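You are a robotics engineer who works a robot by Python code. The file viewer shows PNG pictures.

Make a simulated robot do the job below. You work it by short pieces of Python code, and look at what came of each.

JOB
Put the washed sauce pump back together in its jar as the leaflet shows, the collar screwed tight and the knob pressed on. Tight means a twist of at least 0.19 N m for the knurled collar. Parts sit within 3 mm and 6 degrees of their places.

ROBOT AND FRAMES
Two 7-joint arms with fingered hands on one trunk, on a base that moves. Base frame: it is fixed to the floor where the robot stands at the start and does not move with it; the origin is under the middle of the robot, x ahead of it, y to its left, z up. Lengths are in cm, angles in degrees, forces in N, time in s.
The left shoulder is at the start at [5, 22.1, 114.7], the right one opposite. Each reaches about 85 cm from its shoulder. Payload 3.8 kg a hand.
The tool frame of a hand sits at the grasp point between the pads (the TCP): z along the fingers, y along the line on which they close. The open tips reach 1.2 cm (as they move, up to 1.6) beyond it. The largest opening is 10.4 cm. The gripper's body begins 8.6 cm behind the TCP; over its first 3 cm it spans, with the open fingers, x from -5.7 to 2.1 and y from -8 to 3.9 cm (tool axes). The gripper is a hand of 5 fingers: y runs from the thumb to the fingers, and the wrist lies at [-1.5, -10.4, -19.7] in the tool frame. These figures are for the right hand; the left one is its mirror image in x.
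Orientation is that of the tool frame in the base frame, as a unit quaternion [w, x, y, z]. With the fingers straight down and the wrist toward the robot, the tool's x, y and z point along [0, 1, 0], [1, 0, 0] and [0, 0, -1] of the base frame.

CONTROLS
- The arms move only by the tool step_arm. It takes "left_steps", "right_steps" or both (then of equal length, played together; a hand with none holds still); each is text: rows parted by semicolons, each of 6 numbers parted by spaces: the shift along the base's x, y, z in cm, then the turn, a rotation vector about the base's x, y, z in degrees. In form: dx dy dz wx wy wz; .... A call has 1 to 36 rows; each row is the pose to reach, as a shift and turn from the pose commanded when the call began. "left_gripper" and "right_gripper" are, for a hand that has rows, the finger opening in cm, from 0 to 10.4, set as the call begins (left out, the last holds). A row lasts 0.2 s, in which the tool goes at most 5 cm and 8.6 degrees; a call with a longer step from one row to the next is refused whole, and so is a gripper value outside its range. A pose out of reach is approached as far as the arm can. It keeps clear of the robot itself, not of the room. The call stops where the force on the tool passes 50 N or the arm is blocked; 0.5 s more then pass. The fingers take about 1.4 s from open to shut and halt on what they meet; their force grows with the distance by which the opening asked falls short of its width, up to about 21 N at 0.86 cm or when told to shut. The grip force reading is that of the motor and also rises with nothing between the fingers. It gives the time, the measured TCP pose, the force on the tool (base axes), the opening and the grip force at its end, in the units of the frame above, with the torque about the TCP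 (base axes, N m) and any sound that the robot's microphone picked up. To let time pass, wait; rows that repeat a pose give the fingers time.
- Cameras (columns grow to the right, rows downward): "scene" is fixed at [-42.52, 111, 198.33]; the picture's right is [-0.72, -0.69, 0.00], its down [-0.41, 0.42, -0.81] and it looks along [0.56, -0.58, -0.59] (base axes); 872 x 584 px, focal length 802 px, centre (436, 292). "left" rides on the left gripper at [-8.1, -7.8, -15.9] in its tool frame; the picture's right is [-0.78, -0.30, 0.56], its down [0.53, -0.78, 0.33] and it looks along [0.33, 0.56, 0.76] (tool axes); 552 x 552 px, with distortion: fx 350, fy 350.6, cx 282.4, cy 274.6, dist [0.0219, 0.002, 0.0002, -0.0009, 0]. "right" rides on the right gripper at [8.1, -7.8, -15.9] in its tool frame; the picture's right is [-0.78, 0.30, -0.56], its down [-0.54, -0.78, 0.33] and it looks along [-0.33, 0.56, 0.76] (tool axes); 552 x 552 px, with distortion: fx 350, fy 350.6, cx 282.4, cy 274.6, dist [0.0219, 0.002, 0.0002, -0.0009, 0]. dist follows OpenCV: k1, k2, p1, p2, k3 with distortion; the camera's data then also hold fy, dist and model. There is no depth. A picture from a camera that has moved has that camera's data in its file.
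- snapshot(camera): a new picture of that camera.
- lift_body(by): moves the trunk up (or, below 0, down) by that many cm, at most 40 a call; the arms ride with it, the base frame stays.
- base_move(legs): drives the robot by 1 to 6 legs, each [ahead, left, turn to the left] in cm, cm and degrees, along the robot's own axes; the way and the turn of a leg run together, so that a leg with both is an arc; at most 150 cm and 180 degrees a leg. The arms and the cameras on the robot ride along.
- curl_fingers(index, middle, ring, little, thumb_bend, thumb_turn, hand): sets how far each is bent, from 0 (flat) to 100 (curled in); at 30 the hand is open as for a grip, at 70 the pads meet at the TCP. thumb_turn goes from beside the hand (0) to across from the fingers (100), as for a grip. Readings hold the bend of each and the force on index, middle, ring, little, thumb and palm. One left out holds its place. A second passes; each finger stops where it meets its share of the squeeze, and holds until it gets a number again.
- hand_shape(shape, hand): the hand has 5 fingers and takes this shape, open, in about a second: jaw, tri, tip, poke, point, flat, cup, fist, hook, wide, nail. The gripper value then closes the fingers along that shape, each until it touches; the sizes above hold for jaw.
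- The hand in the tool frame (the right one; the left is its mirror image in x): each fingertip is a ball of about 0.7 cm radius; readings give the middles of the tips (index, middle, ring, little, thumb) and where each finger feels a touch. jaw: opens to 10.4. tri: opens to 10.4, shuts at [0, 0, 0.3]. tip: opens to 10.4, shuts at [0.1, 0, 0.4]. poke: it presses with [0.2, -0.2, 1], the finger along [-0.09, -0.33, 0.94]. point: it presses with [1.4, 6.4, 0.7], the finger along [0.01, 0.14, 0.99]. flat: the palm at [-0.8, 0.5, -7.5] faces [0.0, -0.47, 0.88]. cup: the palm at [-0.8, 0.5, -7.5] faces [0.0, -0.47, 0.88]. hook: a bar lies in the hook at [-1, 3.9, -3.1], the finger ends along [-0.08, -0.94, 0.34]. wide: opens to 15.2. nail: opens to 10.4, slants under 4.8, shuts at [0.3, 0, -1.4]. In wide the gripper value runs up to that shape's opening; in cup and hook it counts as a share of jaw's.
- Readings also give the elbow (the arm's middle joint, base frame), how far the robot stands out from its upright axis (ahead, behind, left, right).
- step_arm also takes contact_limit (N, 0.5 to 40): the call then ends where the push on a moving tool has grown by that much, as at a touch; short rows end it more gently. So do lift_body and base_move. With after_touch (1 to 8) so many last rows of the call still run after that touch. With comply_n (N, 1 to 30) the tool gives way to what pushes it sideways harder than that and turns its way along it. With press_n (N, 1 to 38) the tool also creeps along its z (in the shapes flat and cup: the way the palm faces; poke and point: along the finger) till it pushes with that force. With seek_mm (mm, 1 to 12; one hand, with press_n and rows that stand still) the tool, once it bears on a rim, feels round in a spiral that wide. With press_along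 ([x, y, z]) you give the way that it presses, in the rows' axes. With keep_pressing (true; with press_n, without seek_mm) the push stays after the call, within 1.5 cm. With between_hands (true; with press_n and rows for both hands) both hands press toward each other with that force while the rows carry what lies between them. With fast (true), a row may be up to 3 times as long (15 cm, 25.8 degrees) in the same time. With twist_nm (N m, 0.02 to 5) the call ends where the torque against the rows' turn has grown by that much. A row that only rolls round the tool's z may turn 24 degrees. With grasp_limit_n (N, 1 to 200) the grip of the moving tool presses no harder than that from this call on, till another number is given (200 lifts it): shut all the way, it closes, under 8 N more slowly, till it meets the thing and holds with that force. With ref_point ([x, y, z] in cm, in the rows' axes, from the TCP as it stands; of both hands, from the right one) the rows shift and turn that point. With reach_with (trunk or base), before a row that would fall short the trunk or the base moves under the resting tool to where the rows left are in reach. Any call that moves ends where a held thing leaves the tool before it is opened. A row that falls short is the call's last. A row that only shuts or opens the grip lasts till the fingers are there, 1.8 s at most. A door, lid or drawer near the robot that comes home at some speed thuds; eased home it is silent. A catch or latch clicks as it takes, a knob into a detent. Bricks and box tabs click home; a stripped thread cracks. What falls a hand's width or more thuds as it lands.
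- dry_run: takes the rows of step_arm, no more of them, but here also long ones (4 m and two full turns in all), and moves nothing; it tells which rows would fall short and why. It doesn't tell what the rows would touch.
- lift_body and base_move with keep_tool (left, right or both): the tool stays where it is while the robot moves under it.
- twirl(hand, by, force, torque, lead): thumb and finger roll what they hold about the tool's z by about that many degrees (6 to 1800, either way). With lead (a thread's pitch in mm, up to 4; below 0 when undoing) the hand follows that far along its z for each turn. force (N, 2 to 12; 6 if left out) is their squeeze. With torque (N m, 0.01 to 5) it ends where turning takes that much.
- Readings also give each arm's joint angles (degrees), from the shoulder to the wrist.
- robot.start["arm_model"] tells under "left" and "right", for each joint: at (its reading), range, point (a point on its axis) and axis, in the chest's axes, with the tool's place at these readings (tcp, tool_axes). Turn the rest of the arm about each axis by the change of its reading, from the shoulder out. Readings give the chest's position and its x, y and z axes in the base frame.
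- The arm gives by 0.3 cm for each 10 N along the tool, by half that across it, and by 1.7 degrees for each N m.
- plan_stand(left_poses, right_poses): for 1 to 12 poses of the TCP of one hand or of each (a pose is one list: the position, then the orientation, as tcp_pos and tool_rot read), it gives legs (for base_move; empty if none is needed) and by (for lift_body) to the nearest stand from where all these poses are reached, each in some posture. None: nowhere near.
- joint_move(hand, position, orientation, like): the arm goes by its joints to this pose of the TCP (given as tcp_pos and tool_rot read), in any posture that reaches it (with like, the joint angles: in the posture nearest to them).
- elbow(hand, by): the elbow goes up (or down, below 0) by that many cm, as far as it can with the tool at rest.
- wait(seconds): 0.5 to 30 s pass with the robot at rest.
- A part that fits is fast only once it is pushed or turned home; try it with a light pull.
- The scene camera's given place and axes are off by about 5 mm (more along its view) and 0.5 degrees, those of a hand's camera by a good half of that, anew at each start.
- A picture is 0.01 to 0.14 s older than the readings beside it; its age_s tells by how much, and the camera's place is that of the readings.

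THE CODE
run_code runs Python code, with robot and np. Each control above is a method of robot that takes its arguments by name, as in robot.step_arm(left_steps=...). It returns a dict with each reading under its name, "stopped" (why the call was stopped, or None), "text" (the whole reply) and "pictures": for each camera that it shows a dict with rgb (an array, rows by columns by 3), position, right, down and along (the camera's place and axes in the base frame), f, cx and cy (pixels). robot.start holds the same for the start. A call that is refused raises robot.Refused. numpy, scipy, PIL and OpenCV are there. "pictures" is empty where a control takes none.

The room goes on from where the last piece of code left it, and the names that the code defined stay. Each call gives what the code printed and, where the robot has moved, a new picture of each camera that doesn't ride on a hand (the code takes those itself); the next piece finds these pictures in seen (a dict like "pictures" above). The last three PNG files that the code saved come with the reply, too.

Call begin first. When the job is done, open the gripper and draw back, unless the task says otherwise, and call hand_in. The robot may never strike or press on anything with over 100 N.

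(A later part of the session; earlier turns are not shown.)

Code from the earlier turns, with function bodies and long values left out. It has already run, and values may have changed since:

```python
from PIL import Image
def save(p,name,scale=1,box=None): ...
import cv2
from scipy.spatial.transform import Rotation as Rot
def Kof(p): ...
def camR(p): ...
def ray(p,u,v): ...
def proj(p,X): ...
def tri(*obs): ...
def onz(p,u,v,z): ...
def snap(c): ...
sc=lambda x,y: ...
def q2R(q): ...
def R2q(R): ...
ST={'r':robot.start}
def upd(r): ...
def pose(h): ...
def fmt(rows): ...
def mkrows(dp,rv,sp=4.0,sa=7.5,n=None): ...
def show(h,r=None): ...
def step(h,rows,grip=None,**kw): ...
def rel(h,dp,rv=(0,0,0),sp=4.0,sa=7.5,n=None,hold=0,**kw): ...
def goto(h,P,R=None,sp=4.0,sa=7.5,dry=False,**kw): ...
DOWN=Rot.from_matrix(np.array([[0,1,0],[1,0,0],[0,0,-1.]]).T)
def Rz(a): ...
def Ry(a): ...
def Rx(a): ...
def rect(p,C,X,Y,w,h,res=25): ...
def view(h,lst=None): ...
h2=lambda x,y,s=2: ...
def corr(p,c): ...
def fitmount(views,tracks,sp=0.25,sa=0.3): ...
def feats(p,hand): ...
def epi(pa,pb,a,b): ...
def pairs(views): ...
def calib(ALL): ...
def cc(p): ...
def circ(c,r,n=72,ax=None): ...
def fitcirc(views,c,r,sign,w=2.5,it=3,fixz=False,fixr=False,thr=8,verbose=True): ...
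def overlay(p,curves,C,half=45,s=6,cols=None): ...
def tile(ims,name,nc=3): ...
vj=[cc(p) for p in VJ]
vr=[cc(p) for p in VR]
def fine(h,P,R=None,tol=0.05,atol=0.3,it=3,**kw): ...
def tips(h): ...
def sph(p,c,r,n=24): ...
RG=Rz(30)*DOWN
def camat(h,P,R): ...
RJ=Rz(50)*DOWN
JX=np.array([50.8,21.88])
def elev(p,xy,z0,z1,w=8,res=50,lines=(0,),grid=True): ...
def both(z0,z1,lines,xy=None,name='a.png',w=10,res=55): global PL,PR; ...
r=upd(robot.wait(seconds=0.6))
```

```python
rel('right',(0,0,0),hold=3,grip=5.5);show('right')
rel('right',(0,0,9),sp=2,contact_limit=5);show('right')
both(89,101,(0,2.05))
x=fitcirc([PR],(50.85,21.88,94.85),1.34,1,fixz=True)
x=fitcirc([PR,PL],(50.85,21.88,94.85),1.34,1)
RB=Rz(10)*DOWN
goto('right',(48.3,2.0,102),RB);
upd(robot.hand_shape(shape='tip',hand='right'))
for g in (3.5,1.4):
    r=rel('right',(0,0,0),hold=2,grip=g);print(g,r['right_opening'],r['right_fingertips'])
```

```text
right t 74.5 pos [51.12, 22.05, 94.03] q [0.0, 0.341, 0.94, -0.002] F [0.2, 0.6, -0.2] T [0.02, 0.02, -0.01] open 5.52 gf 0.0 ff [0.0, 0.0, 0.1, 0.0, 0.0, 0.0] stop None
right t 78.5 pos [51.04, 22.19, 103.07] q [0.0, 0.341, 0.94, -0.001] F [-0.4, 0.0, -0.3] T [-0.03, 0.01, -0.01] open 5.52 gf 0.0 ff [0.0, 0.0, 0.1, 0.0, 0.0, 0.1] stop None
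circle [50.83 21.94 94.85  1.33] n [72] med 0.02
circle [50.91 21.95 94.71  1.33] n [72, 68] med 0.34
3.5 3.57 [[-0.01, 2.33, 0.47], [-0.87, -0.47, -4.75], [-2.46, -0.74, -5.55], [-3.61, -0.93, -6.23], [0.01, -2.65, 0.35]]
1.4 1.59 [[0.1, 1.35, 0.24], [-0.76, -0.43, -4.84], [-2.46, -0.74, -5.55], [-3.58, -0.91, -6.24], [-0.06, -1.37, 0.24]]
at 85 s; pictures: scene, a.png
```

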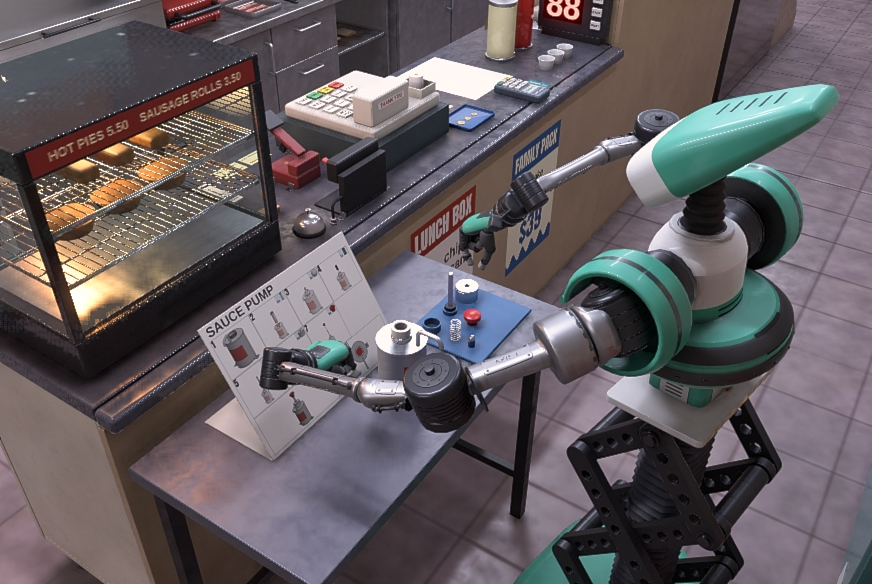

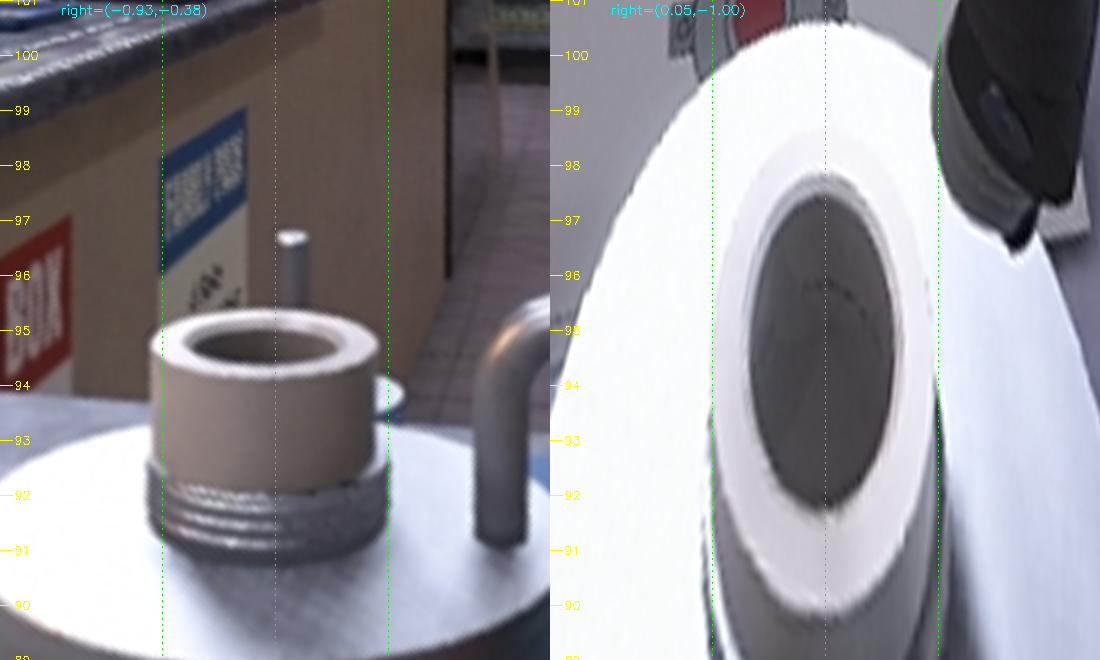

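```python
upd(robot.hand_shape(shape='tri',hand='right'))
RB=Rz(-55)*DOWN
print(goto('right',(48.3,2.0,89),RB,dry=True));print(goto('right',(48.3,2.0,81),RB,dry=True))
print(camat('right',(48.3,2,81),RB)['position'])
```

```text
every row is in reach
right fingertips at the last pose, as now bent (base frame): [[52.3, -2.2, 88.7], [50.6, -2.8, 88.6], [45.9, 1.3, 94.6], [44.9, 0.7, 95.2], [45.1, 7.0, 88.8]]
every row is in reach
right fingertips at the last pose, as now bent (base frame): [[52.3, -2.2, 80.7], [50.8, -3.0, 80.6], [45.9, 1.3, 86.6], [44.9, 0.7, 87.2], [45.1, 7.0, 80.8]]
[50.46 13.04 96.9 ]
at 86 s; pictures: scene
```

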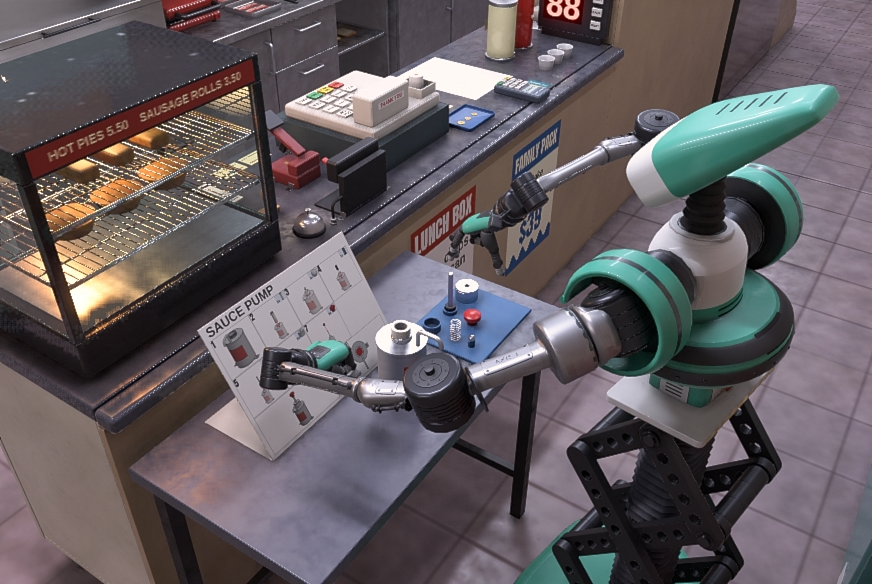

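```python
RB=Rz(-52)*DOWN
goto('right',(48.3,2.0,92),RB,grip=3.2);show('right');print(ST['r']['right_joint angles'])
B0=cc(view('right'))
goto('right',(48.3,2.0,85),RB,sp=2,contact_limit=4);show('right');print(ST['r']['right_fingertips'])
B1=cc(view('right'));BL=cc(view('left'))
BALL=np.array([48.31,2.03,80.82])
T=tips('right')
tile([overlay(p,[sph(p,BALL,.78)],BALL,25,8) for p in vr+[vj[1],B0,B1,BL]],'a.png',4)
Image.fromarray(overlay(B1,[sph(B1,T[i],.7) for i in (0,1,4)]+[sph(B1,BALL,.78)],pose('right')[0],110,5)).save('b.png')
```

```text
right t 88.5 pos [48.31, 2.24, 91.89] q [0.001, 0.946, 0.323, 0.0] F [0.6, -0.4, -0.5] T [-0.02, 0.02, 0.0] open 3.24 gf 0.2 ff [0.0, 0.1, 0.1, 0.0, 0.0, 0.1] stop None
[86.5, 4.4, -100.6, 82.4, -123.2, 103.1, -48.7]
right t 92.0 pos [48.4, 1.84, 85.01] q [0.001, 0.946, 0.324, 0.0] F [0.2, 0.5, 0.8] T [0.01, 0.01, 0.0] open 3.24 gf 0.0 ff [0.0, 0.0, 0.0, 0.0, 0.0, 0.0] stop None
[[0.76, 2.36, 0.37], [-0.89, 2.29, 0.37], [-2.45, -0.69, -5.54], [-3.58, -0.91, -6.24], [0.07, -2.4, 0.26]]
at 92 s; pictures: scene, a.png, b.png
```

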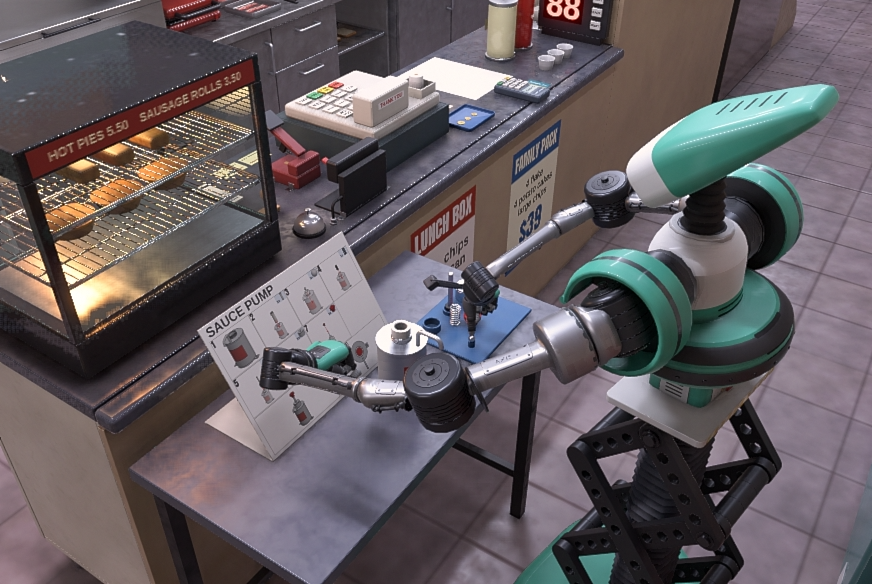

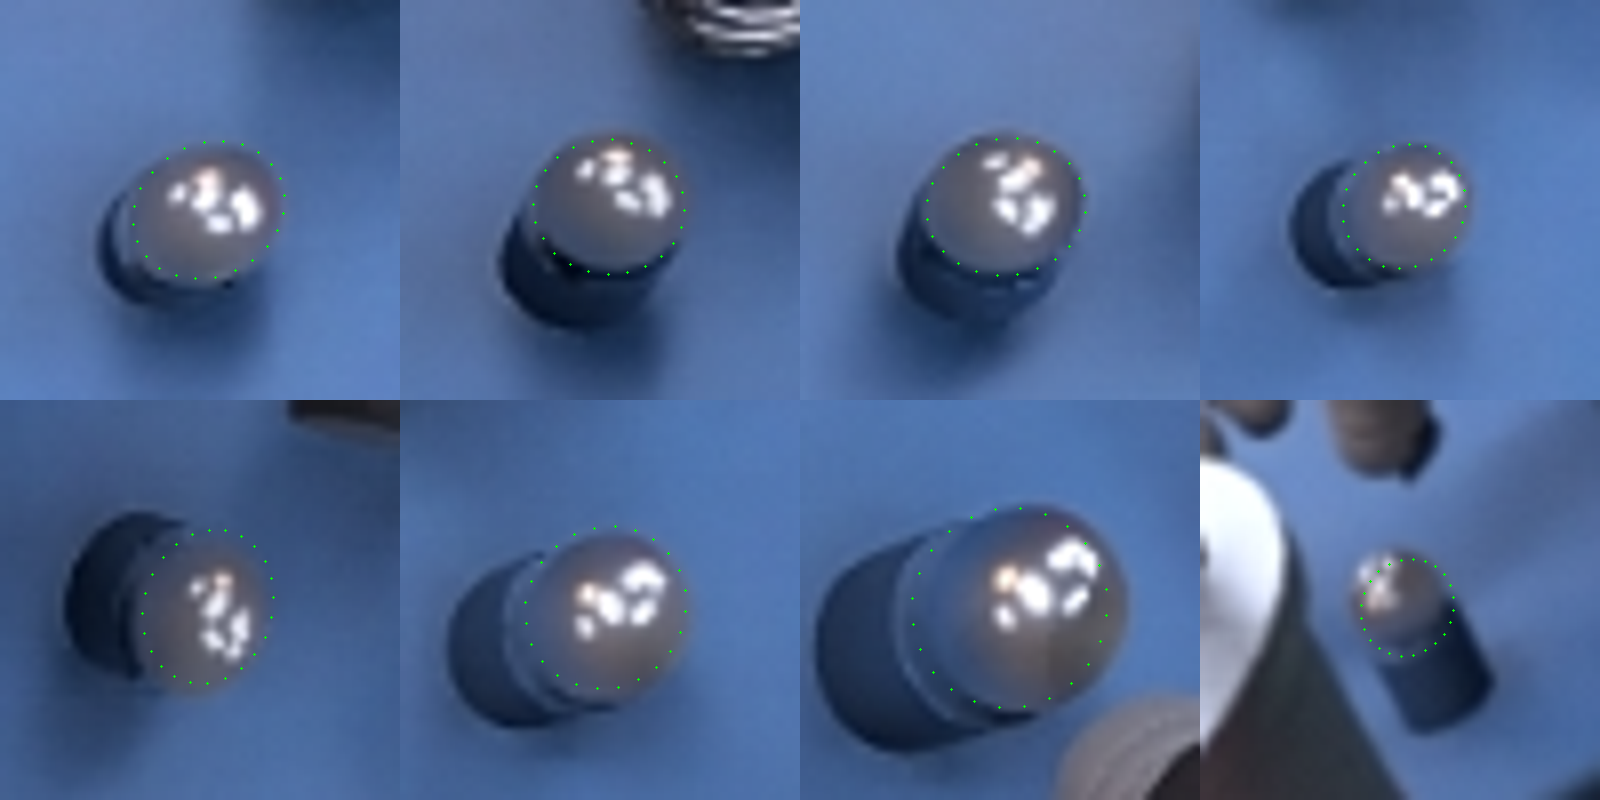

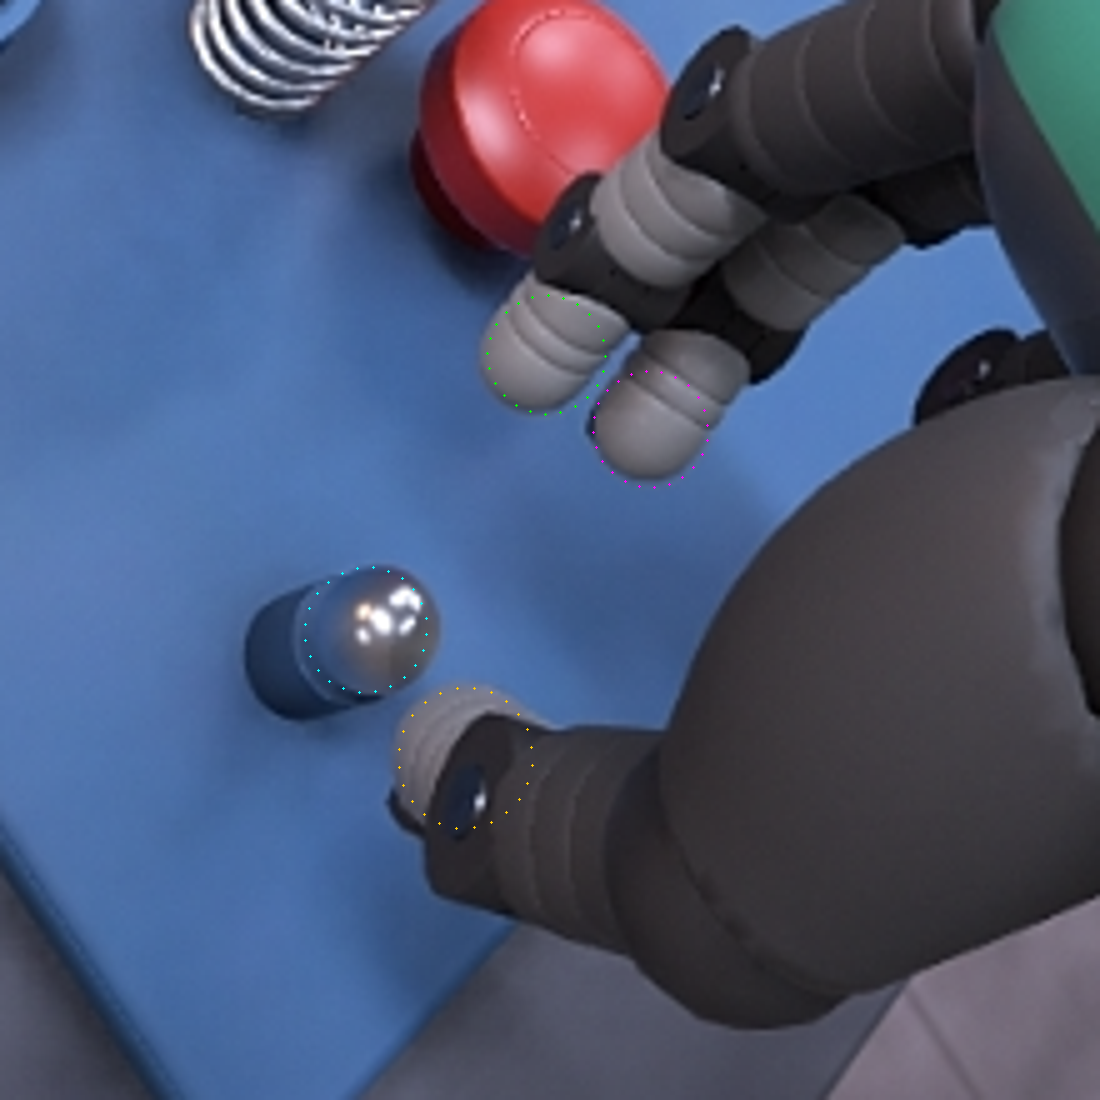

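```python
BALL=np.array([48.30,1.97,80.9])
def tcpcam(p):
    # TCP implied by the (uncorrected) camera place
    h=p['hand'];s=1 if h=='right' else -1
    return np.array(p['position'])-q2R(p['q']).apply([8.1*s,-7.8,-15.9])
tgt=BALL+RB.apply([0.03,-0.08,-0.33])+[0,0,-0.05]
print(tgt)
p=view('right');cur=(tcpcam(p)+pose('right')[0])/2;print(tcpcam(p),pose('right')[0])
rel('right',tgt-cur,sp=1,contact_limit=3,hold=1);show('right')
p=view('right');print(tcpcam(p));B2=cc(p);BL=cc(view('left'))
T=tips('right')
tile([overlay(B2,[sph(B2,T[i],.7) for i in (0,1,4)]+[sph(B2,BALL,.8)],BALL,75,4),overlay(BL,[sph(BL,T[i],.7) for i in (0,1,4)]+[sph(BL,BALL,.8)],BALL,30,10)],'a.png',2)
```

```text
[48.27  2.05 81.18]
[48.46  1.95 85.07] [48.4   1.84 85.01]
right t 93.9 pos [48.33, 2.03, 81.25] q [0.001, 0.946, 0.324, 0.0] F [0.9, 0.0, 0.0] T [-0.02, -0.01, 0.01] open 3.24 gf 0.1 ff [0.0, 0.0, 0.1, 0.1, 0.1, 0.1] stop None
[48.5   2.09 81.17]
at 94 s; pictures: scene, a.png
```

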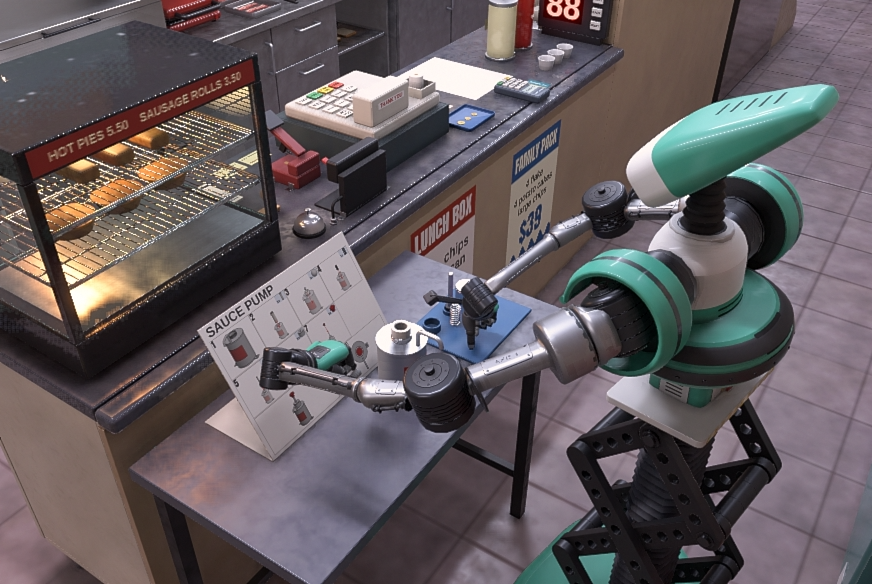

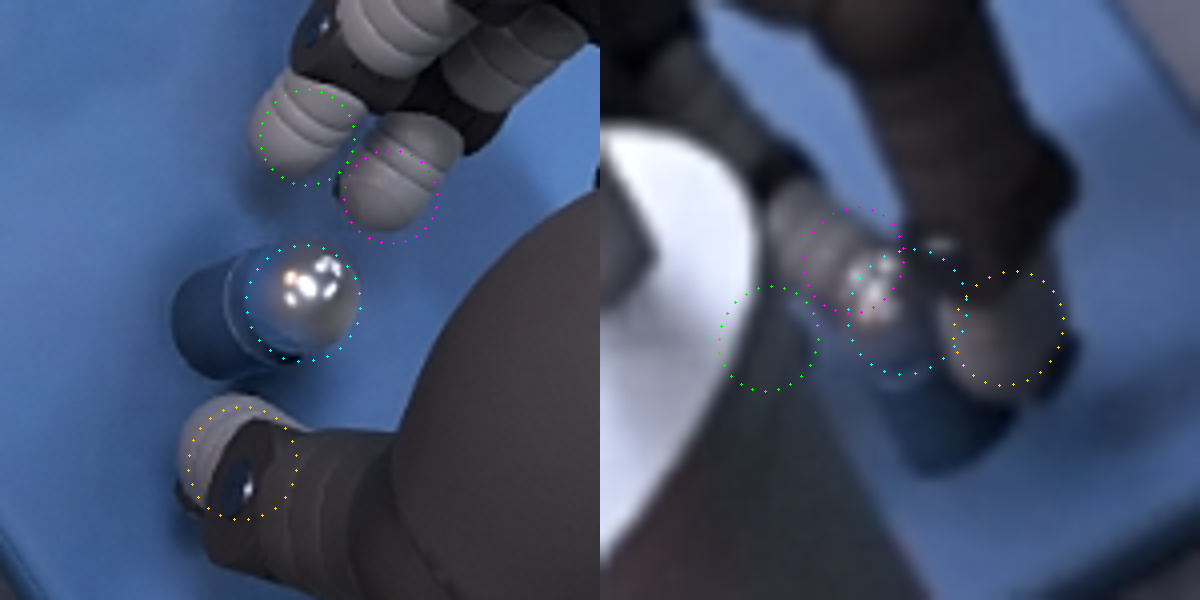

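```python
rel('right',(0,0,0.1))
r=rel('right',(0,0,0),hold=5,grip=0,grasp_limit_n=5);show('right');print(r['right_fingertips'])
B2=cc(view('right'));BL=cc(view('left'))
tile([overlay(B2,[sph(B2,BALL,.8)],BALL,50,6),overlay(BL,[sph(BL,BALL,.8)],BALL,30,10)],'a.png',2)
```

```text
right t 96.6 pos [48.18, 2.08, 81.4] q [0.001, 0.946, 0.324, 0.001] F [0.1, -0.1, 0.2] T [0.0, 0.01, -0.03] open 0.84 gf 3.9 ff [2.7, 1.7, 0.1, 0.0, 3.5, 0.0] stop None
[[0.91, 0.86, 0.39], [-0.97, 0.88, 0.29], [-2.52, -0.57, -6.2], [-3.8, -0.69, -6.8], [-0.08, -1.39, 0.27]]
at 97 s; pictures: scene, a.png
```

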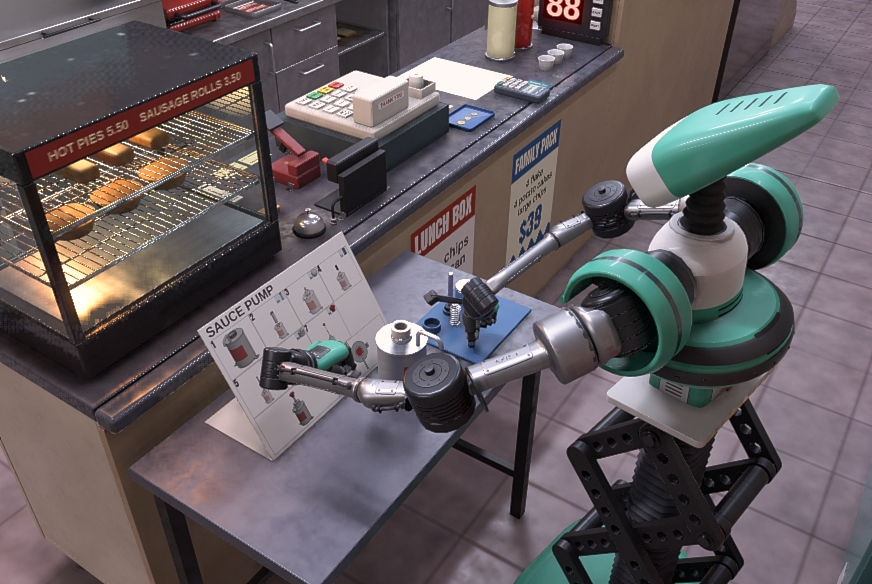

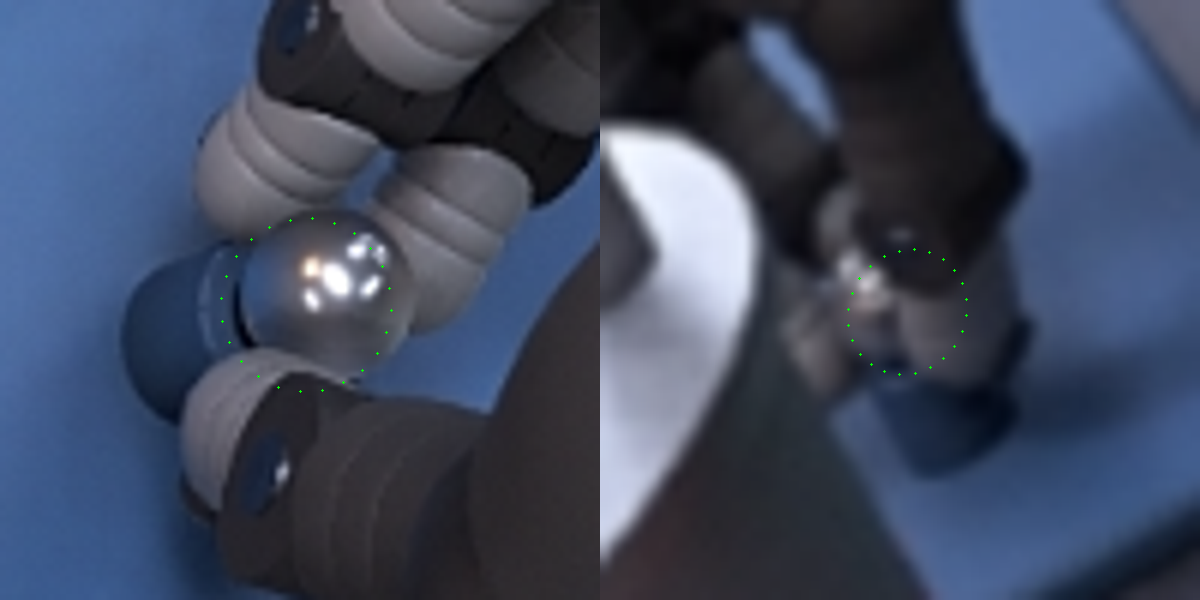

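```python
def incam(p,u,v,half=50,s=5):
    return np.array(Image.fromarray(p['rgb']).crop((u-half,v-half,u+half,v+half)).resize((2*half*s,2*half*s),Image.BICUBIC))
r=upd(robot.wait(seconds=1.5));show('right');print(r['right_fingertips'])
B3=cc(view('right'))
r=rel('right',(0,0,0.6),sp=0.3,hold=3);show('right');print(r['right_fingertips'])
B4=cc(view('right'))
tile([incam(p,280,338) for p in (B2,B3,B4)],'a.png',3)
```

```text
right t 98.1 pos [48.18, 2.07, 81.4] q [0.001, 0.946, 0.324, 0.001] F [-0.4, 1.2, -0.1] T [0.02, 0.03, -0.07] open 0.84 gf 3.4 ff [2.7, 1.7, 0.1, 0.1, 3.6, 0.1] stop None
[[0.91, 0.86, 0.39], [-0.97, 0.88, 0.29], [-2.52, -0.57, -6.2], [-3.8, -0.69, -6.8], [-0.08, -1.39, 0.27]]
right t 99.3 pos [48.35, 1.95, 82.02] q [0.001, 0.946, 0.324, 0.001] F [0.5, 0.7, 0.0] T [-0.01, 0.03, 0.02] open 0.84 gf 3.7 ff [2.5, 1.7, 0.1, 0.0, 3.3, 0.0] stop None
[[0.91, 0.86, 0.39], [-0.97, 0.88, 0.29], [-2.52, -0.57, -6.2], [-3.8, -0.69, -6.8], [-0.08, -1.39, 0.27]]
at 99 s; pictures: scene, a.png
```

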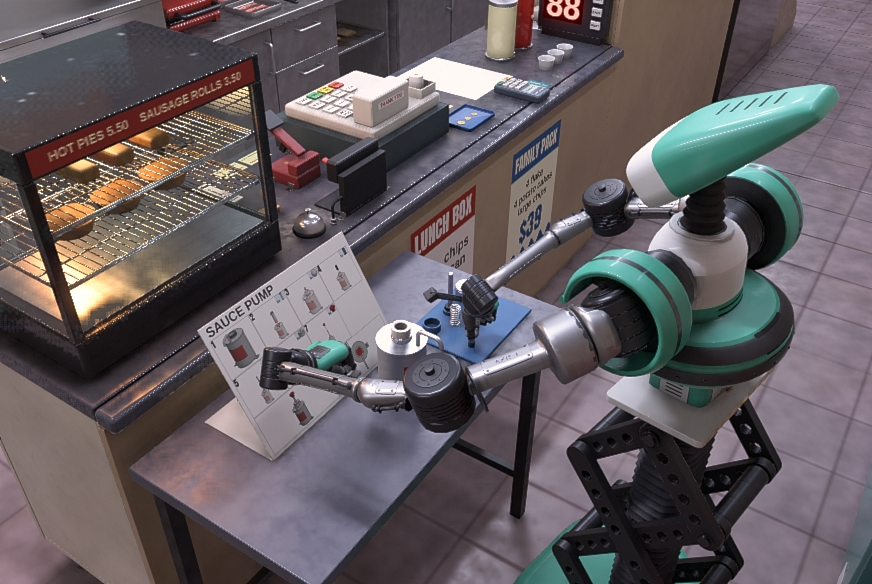

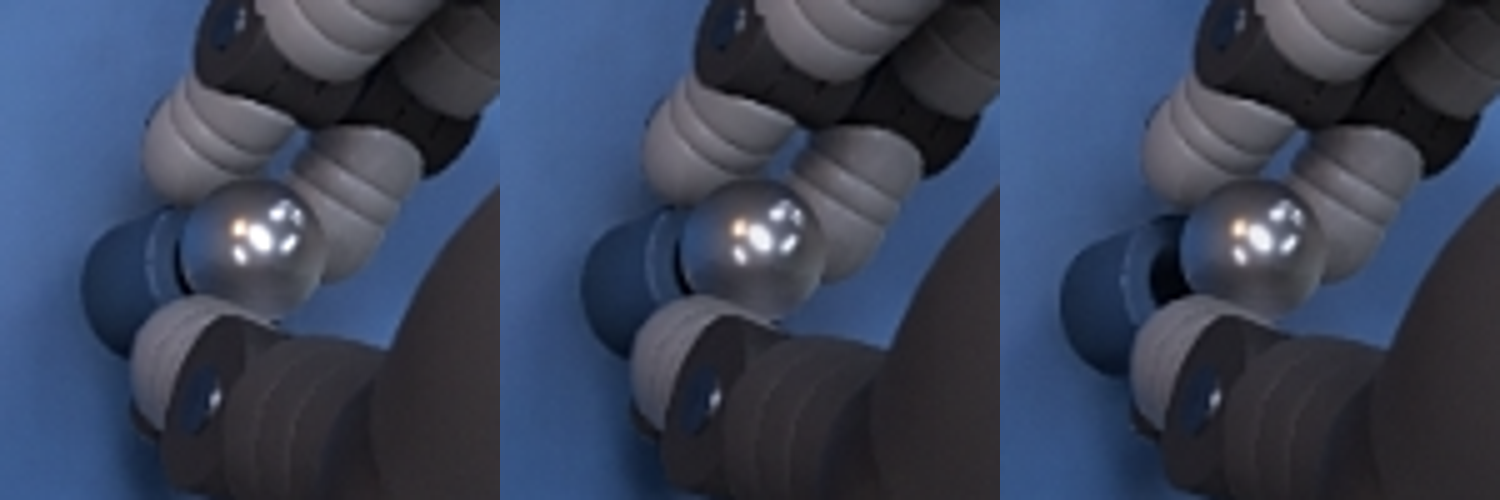

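```python
def smooth(h,P,R=None,vmax=2.0,amax=5.0,**kw):
    p,R0_=pose(h);dp=np.array(P)-p
    rv=np.zeros(3) if R is None else (R*R0_.inv()).as_rotvec(degrees=True)
    n=int(np.clip(np.ceil(1.57*max(np.linalg.norm(dp)/vmax,np.linalg.norm(rv)/amax)),2,36))
    s=(1-np.cos(np.pi*np.arange(1,n+1)/n))/2
    return step(h,[np.r_[dp*k,rv*k] for k in s],**kw)
smooth('right',(48.3,2,92),RB);show('right')
smooth('right',(49,5,101),Rz(0)*DOWN);show('right')
smooth('right',(50.9,21.95,99),Rz(45)*DOWN);show('right');print(ST['r']['right_joint angles'])
JX=np.array([50.9,21.95])
both(92,103,(0,1.3))
Image.fromarray(incam(PR,280,338)).save('b.png')
```

```text
right t 101.2 pos [48.12, 2.06, 91.87] q [0.001, 0.946, 0.324, 0.001] F [-0.4, -0.5, -0.5] T [0.01, -0.04, 0.03] open 0.81 gf 2.9 ff [2.7, 1.7, 0.0, 0.1, 3.5, 0.1] stop None
right t 105.0 pos [49.03, 5.12, 100.9] q [0.0, 0.704, 0.71, -0.005] F [-0.5, -1.5, -0.8] T [0.0, 0.0, -0.01] open 0.74 gf 4.9 ff [3.3, 2.1, 0.0, 0.0, 4.6, 0.0] stop None
right t 108.2 pos [50.85, 21.99, 99.06] q [-0.001, 0.385, 0.923, 0.002] F [0.0, -0.4, -1.2] T [-0.02, -0.03, 0.03] open 0.68 gf 4.8 ff [3.1, 2.1, 0.1, 0.0, 4.5, 0.0] stop None
[91.4, -4.9, -94.7, 67.1, -110.5, 52.8, -144.9]
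at 108 s; pictures: scene, a.png, b.png
```

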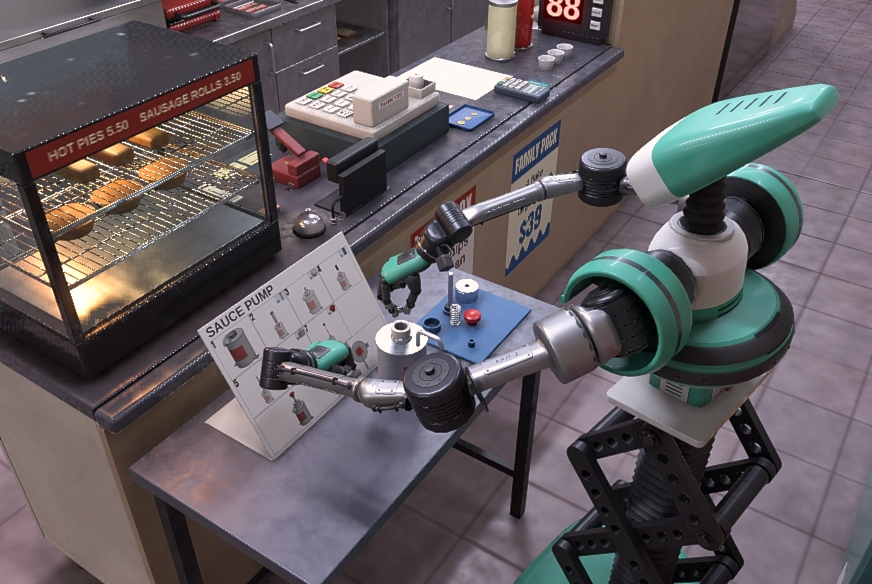

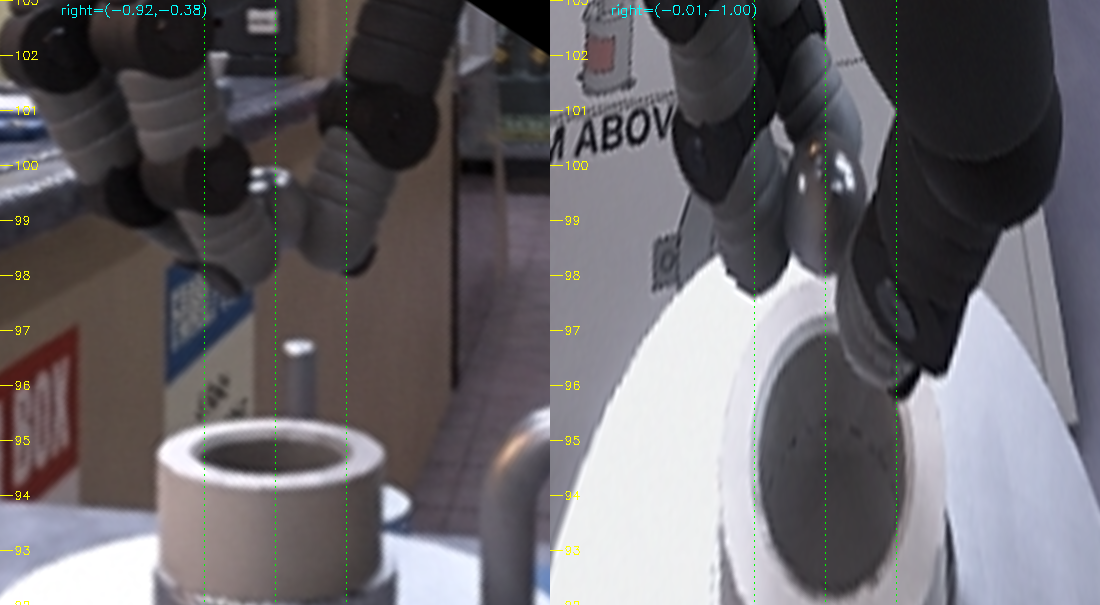

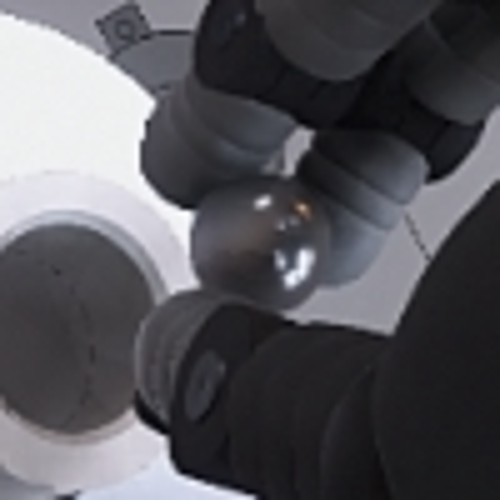

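```python
rel('right',(-0.1,-0.1,-2.9),sp=0.6,contact_limit=2.5);show('right')
both(92,103,(0,1.3))
```

```text
right t 109.8 pos [50.8, 21.87, 96.23] q [-0.001, 0.386, 0.922, 0.002] F [-0.2, -0.3, -0.2] T [-0.01, 0.0, -0.03] open 0.68 gf 4.5 ff [3.1, 2.1, 0.1, 0.1, 4.4, 0.1] stop None
at 110 s; pictures: scene, a.png
```

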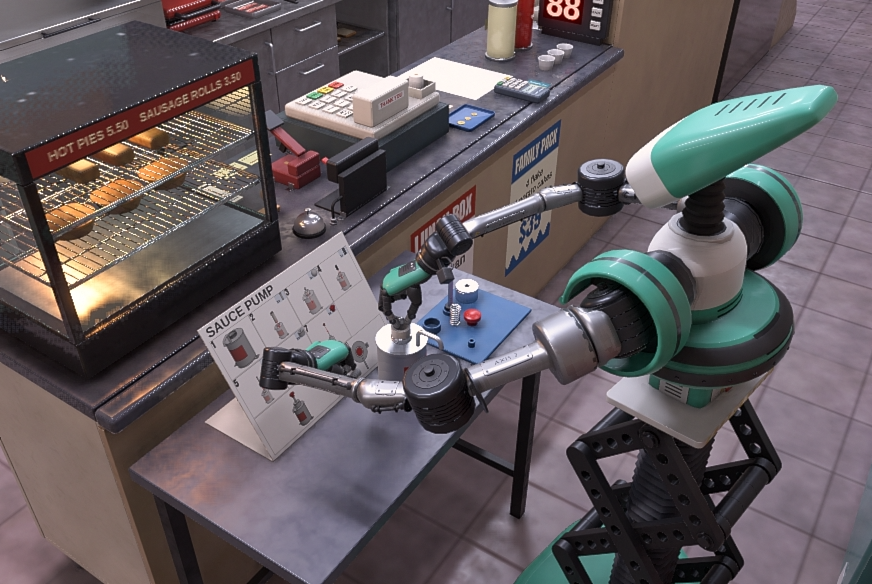

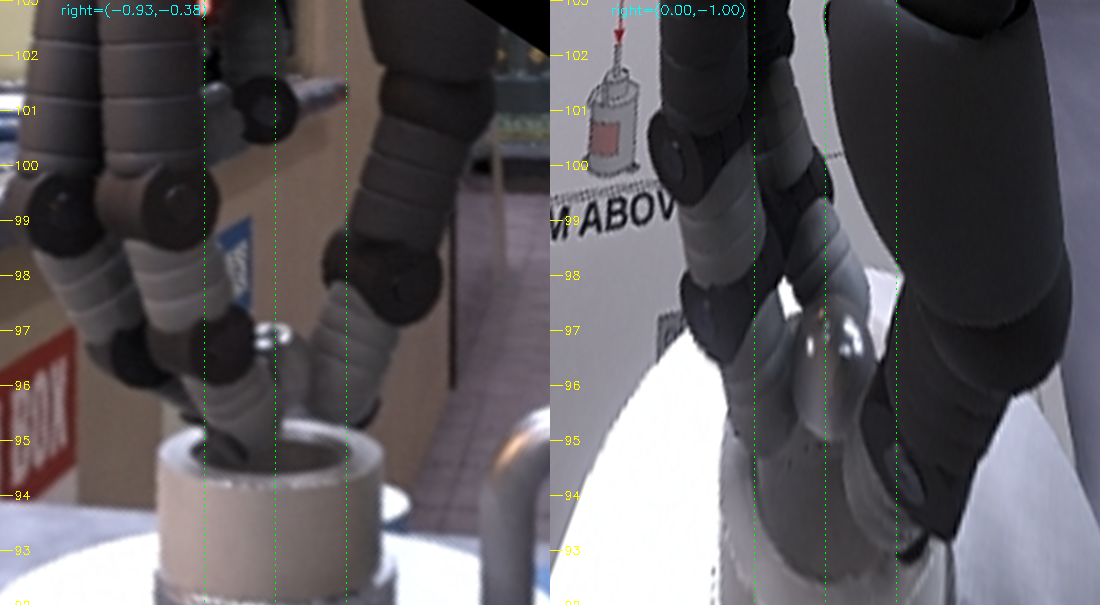

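```python
def extra(r):
    for l in r['text'].split('\n'):
        k=l.split(':')[0]
        if not any(k.endswith(s) for s in ('tcp_pos','tool_rot','_force','torque','opening','shape','bend','forces','fingertips','angles','elbow','time','up)','heading','out','position','axes')): print('   >',l)
r=rel('right',(0,0,0),hold=5,grip=1.7);show('right');extra(r)
both(92,103,(0,1.3))
```

```text
right t 112.0 pos [50.75, 21.87, 96.23] q [-0.002, 0.386, 0.922, 0.003] F [0.2, 0.8, -1.0] T [0.02, 0.0, 0.03] open 1.53 gf 0.1 ff [0.1, 0.0, 0.0, 0.1, 0.1, 0.0] stop None
   > left_mean force: [0.07, 0.18, 0.15]
   > right_mean force: [0.02, 0.07, -0.1]
   > right joints allow a turn about the tool's z of: [50.0, -10.0]
at 112 s; pictures: scene, a.png
```

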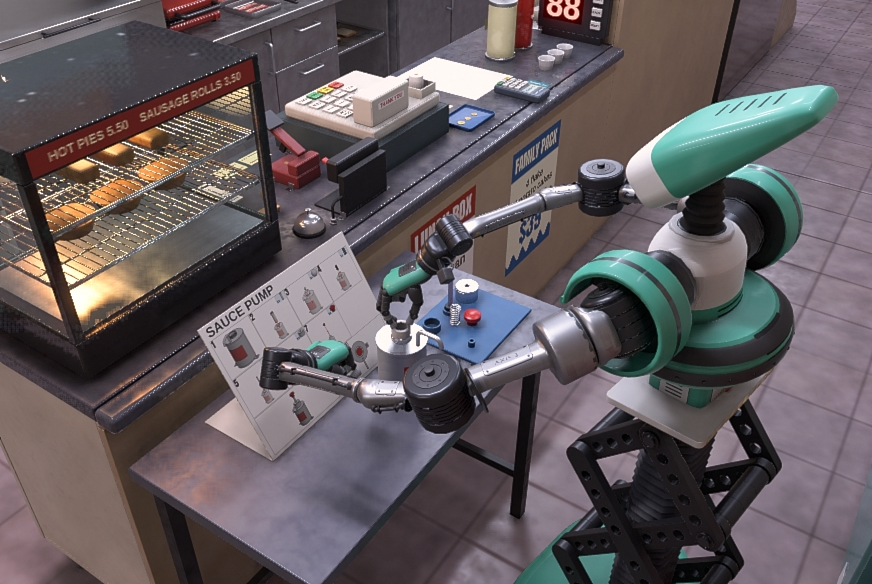

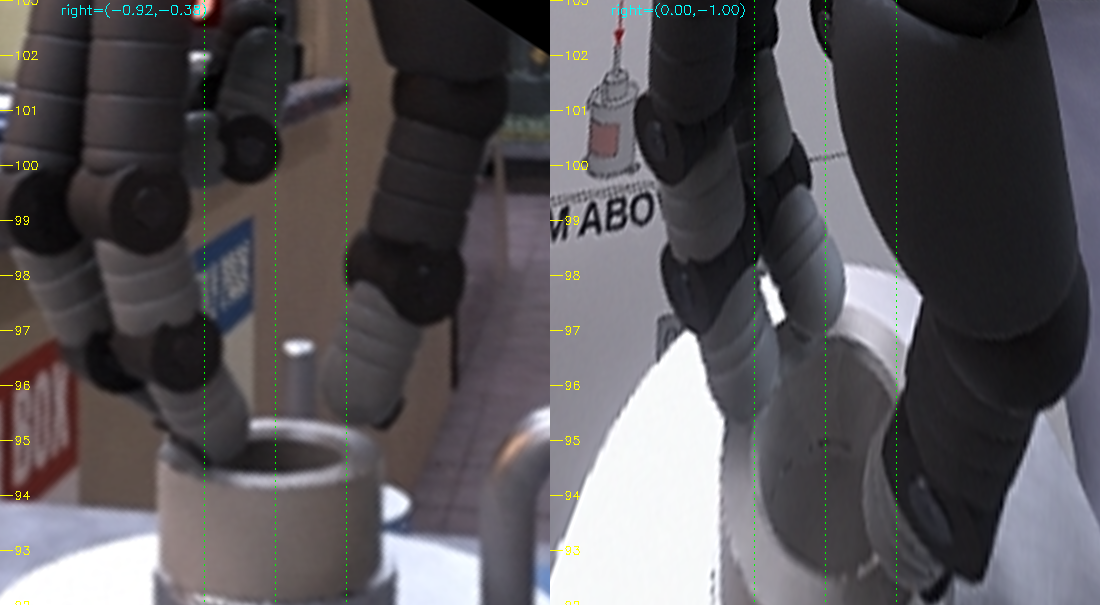

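```python
rel('right',(0,0,7),sp=2);
def lookdown(z=114,yaw=10,tilt=8):
    R=Rz(yaw)*Rot.from_rotvec(np.array([0.72,0.69,0])*tilt,degrees=True)*DOWN
    P=np.r_[JX,z]-R.apply([8.1,-7.8,-15.9]);return P,R
P,R=lookdown();c=camat('right',P,R);print(P,proj(c,np.r_[JX,90]))
goto('right',P+[0,0,4],R);goto('right',P,R,contact_limit=4);show('right')
p=cc(view('right'));print(p['position'])
im=overlay(p,[],np.r_[JX,88],50,8)
tile([im,(255*(im/255.)**0.5).astype(np.uint8)],'a.png',2);save(p,'right.png',2)
```

```text
[58.12 16.7  96.69] [ 94.94 404.63]
right t 116.8 pos [58.27, 16.81, 96.74] q [-0.069, 0.64, 0.765, -0.002] F [0.2, 0.2, -0.9] T [0.0, -0.02, -0.02] open 1.53 gf 0.1 ff [0.1, 0.0, 0.0, 0.0, 0.1, 0.1] stop None
[ 50.81  22.   113.96]
at 117 s; pictures: scene, a.png, right.png
```

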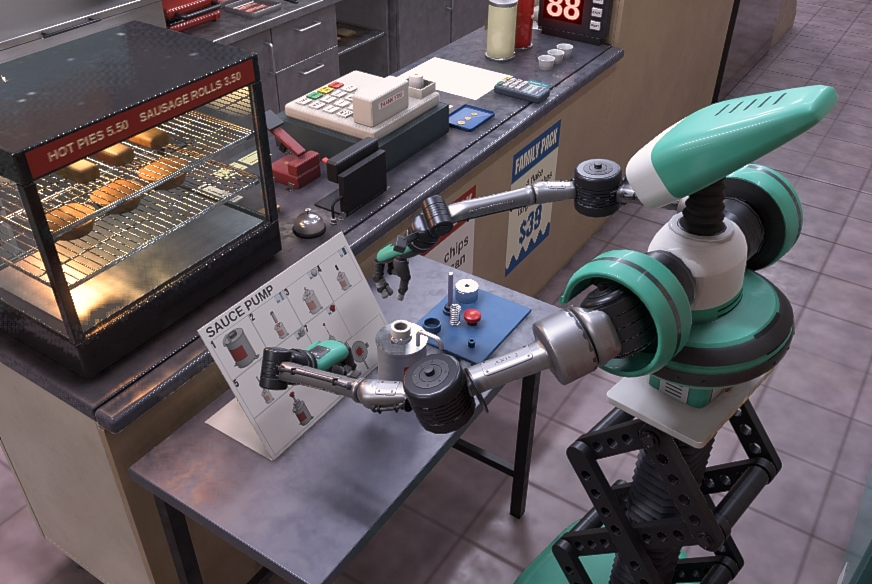

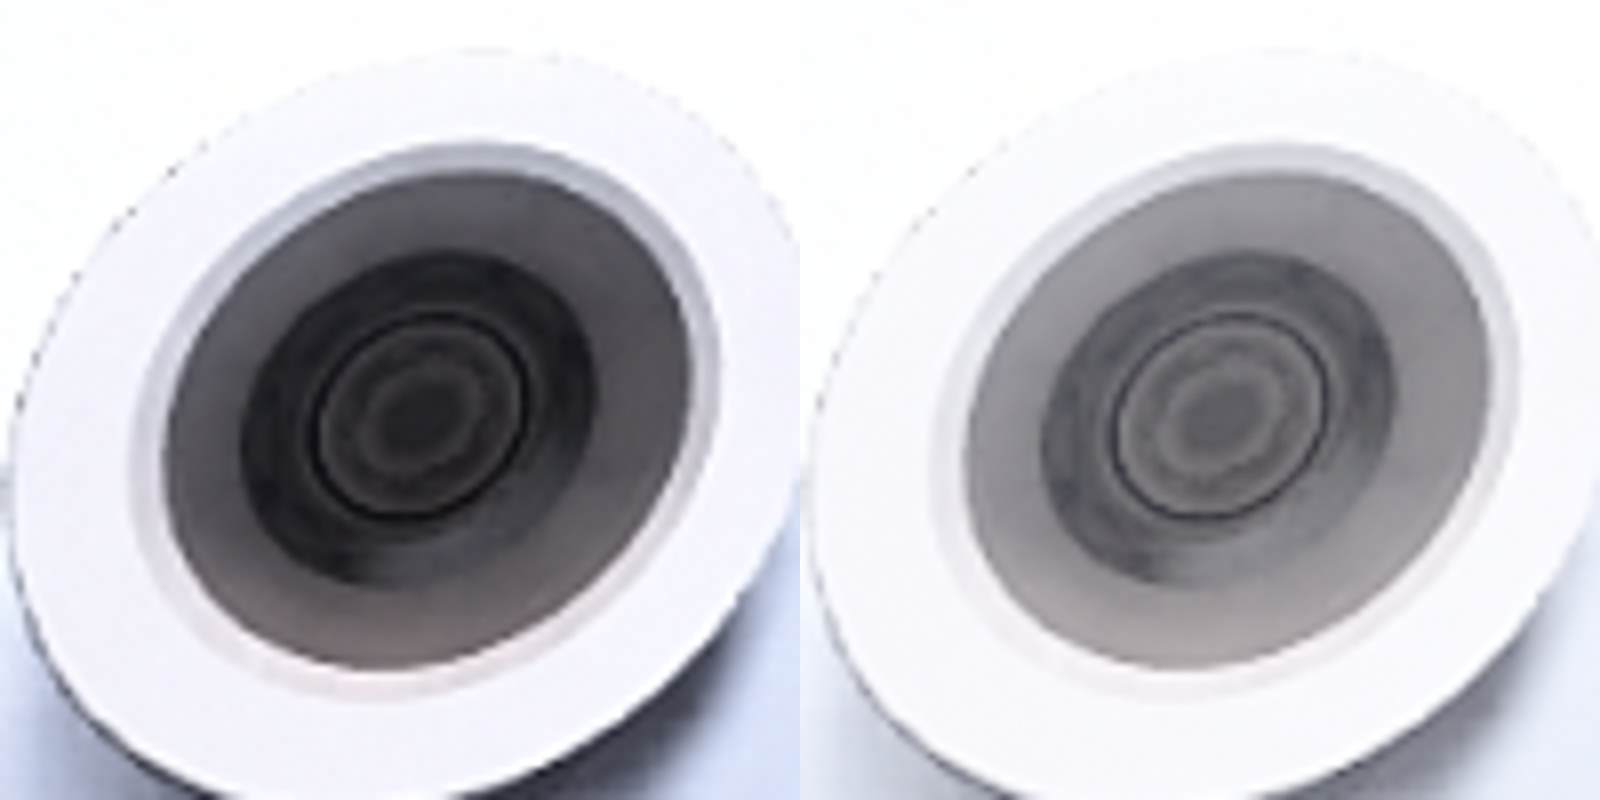

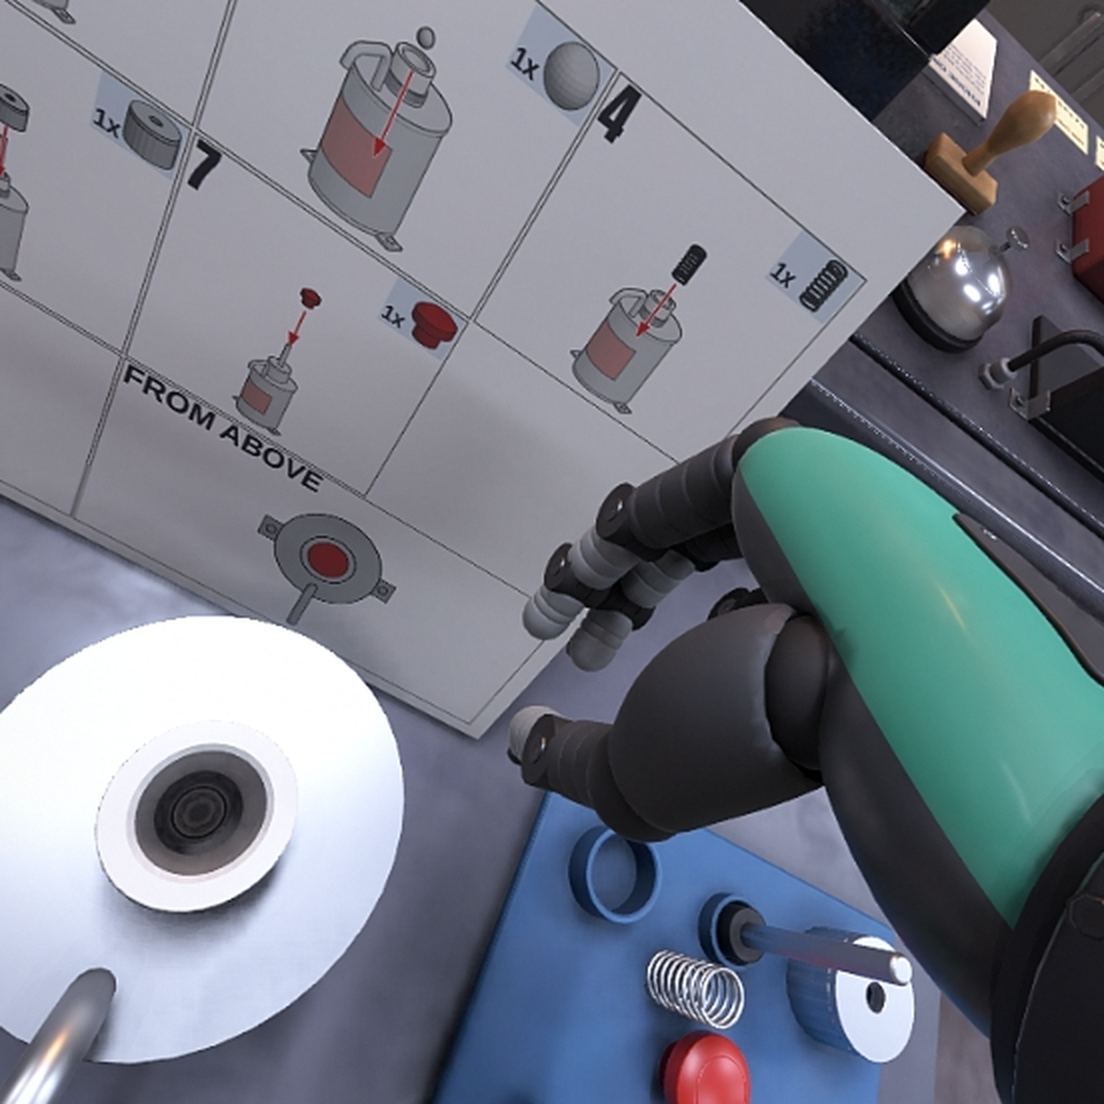

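```python
goto('right',(55,8,101),RG,grip=4.2)
goto('right',(52.71,2.72,90),RG);show('right');print(ST['r']['right_joint angles'])
P1=cc(view('right'))
goto('right',(52.71,2.72,86),RG,sp=1.5,contact_limit=3);show('right')
P2=cc(view('right'))
SP=np.array([52.71,2.72,0])
cur=[circ(SP+[0,0,83.66],1.1,30),circ(SP+[0,0,78.6],1.1,30)]
tile([overlay(p,cur,SP+[0,0,81.5],50,4) for p in (vr[0],vr[1],vr[3],B0,P1,P2)],'a.png',3)
```

```text
right t 119.3 pos [52.91, 2.58, 90.12] q [-0.002, 0.498, 0.867, 0.001] F [0.3, 0.3, 0.5] T [0.03, 0.02, 0.01] open 3.84 gf 0.0 ff [0.1, 0.1, 0.1, 0.1, 0.0, 0.0] stop None
[83.4, 26.4, -98.7, 92.2, -128.3, 49.8, -129.3]
right t 121.5 pos [52.6, 2.68, 86.1] q [0.002, 0.499, 0.867, 0.0] F [-0.6, -0.2, 0.6] T [0.02, 0.0, -0.01] open 3.84 gf 0.0 ff [0.1, 0.0, 0.1, 0.0, 0.0, 0.0] stop None
at 121 s; pictures: scene, a.png
```

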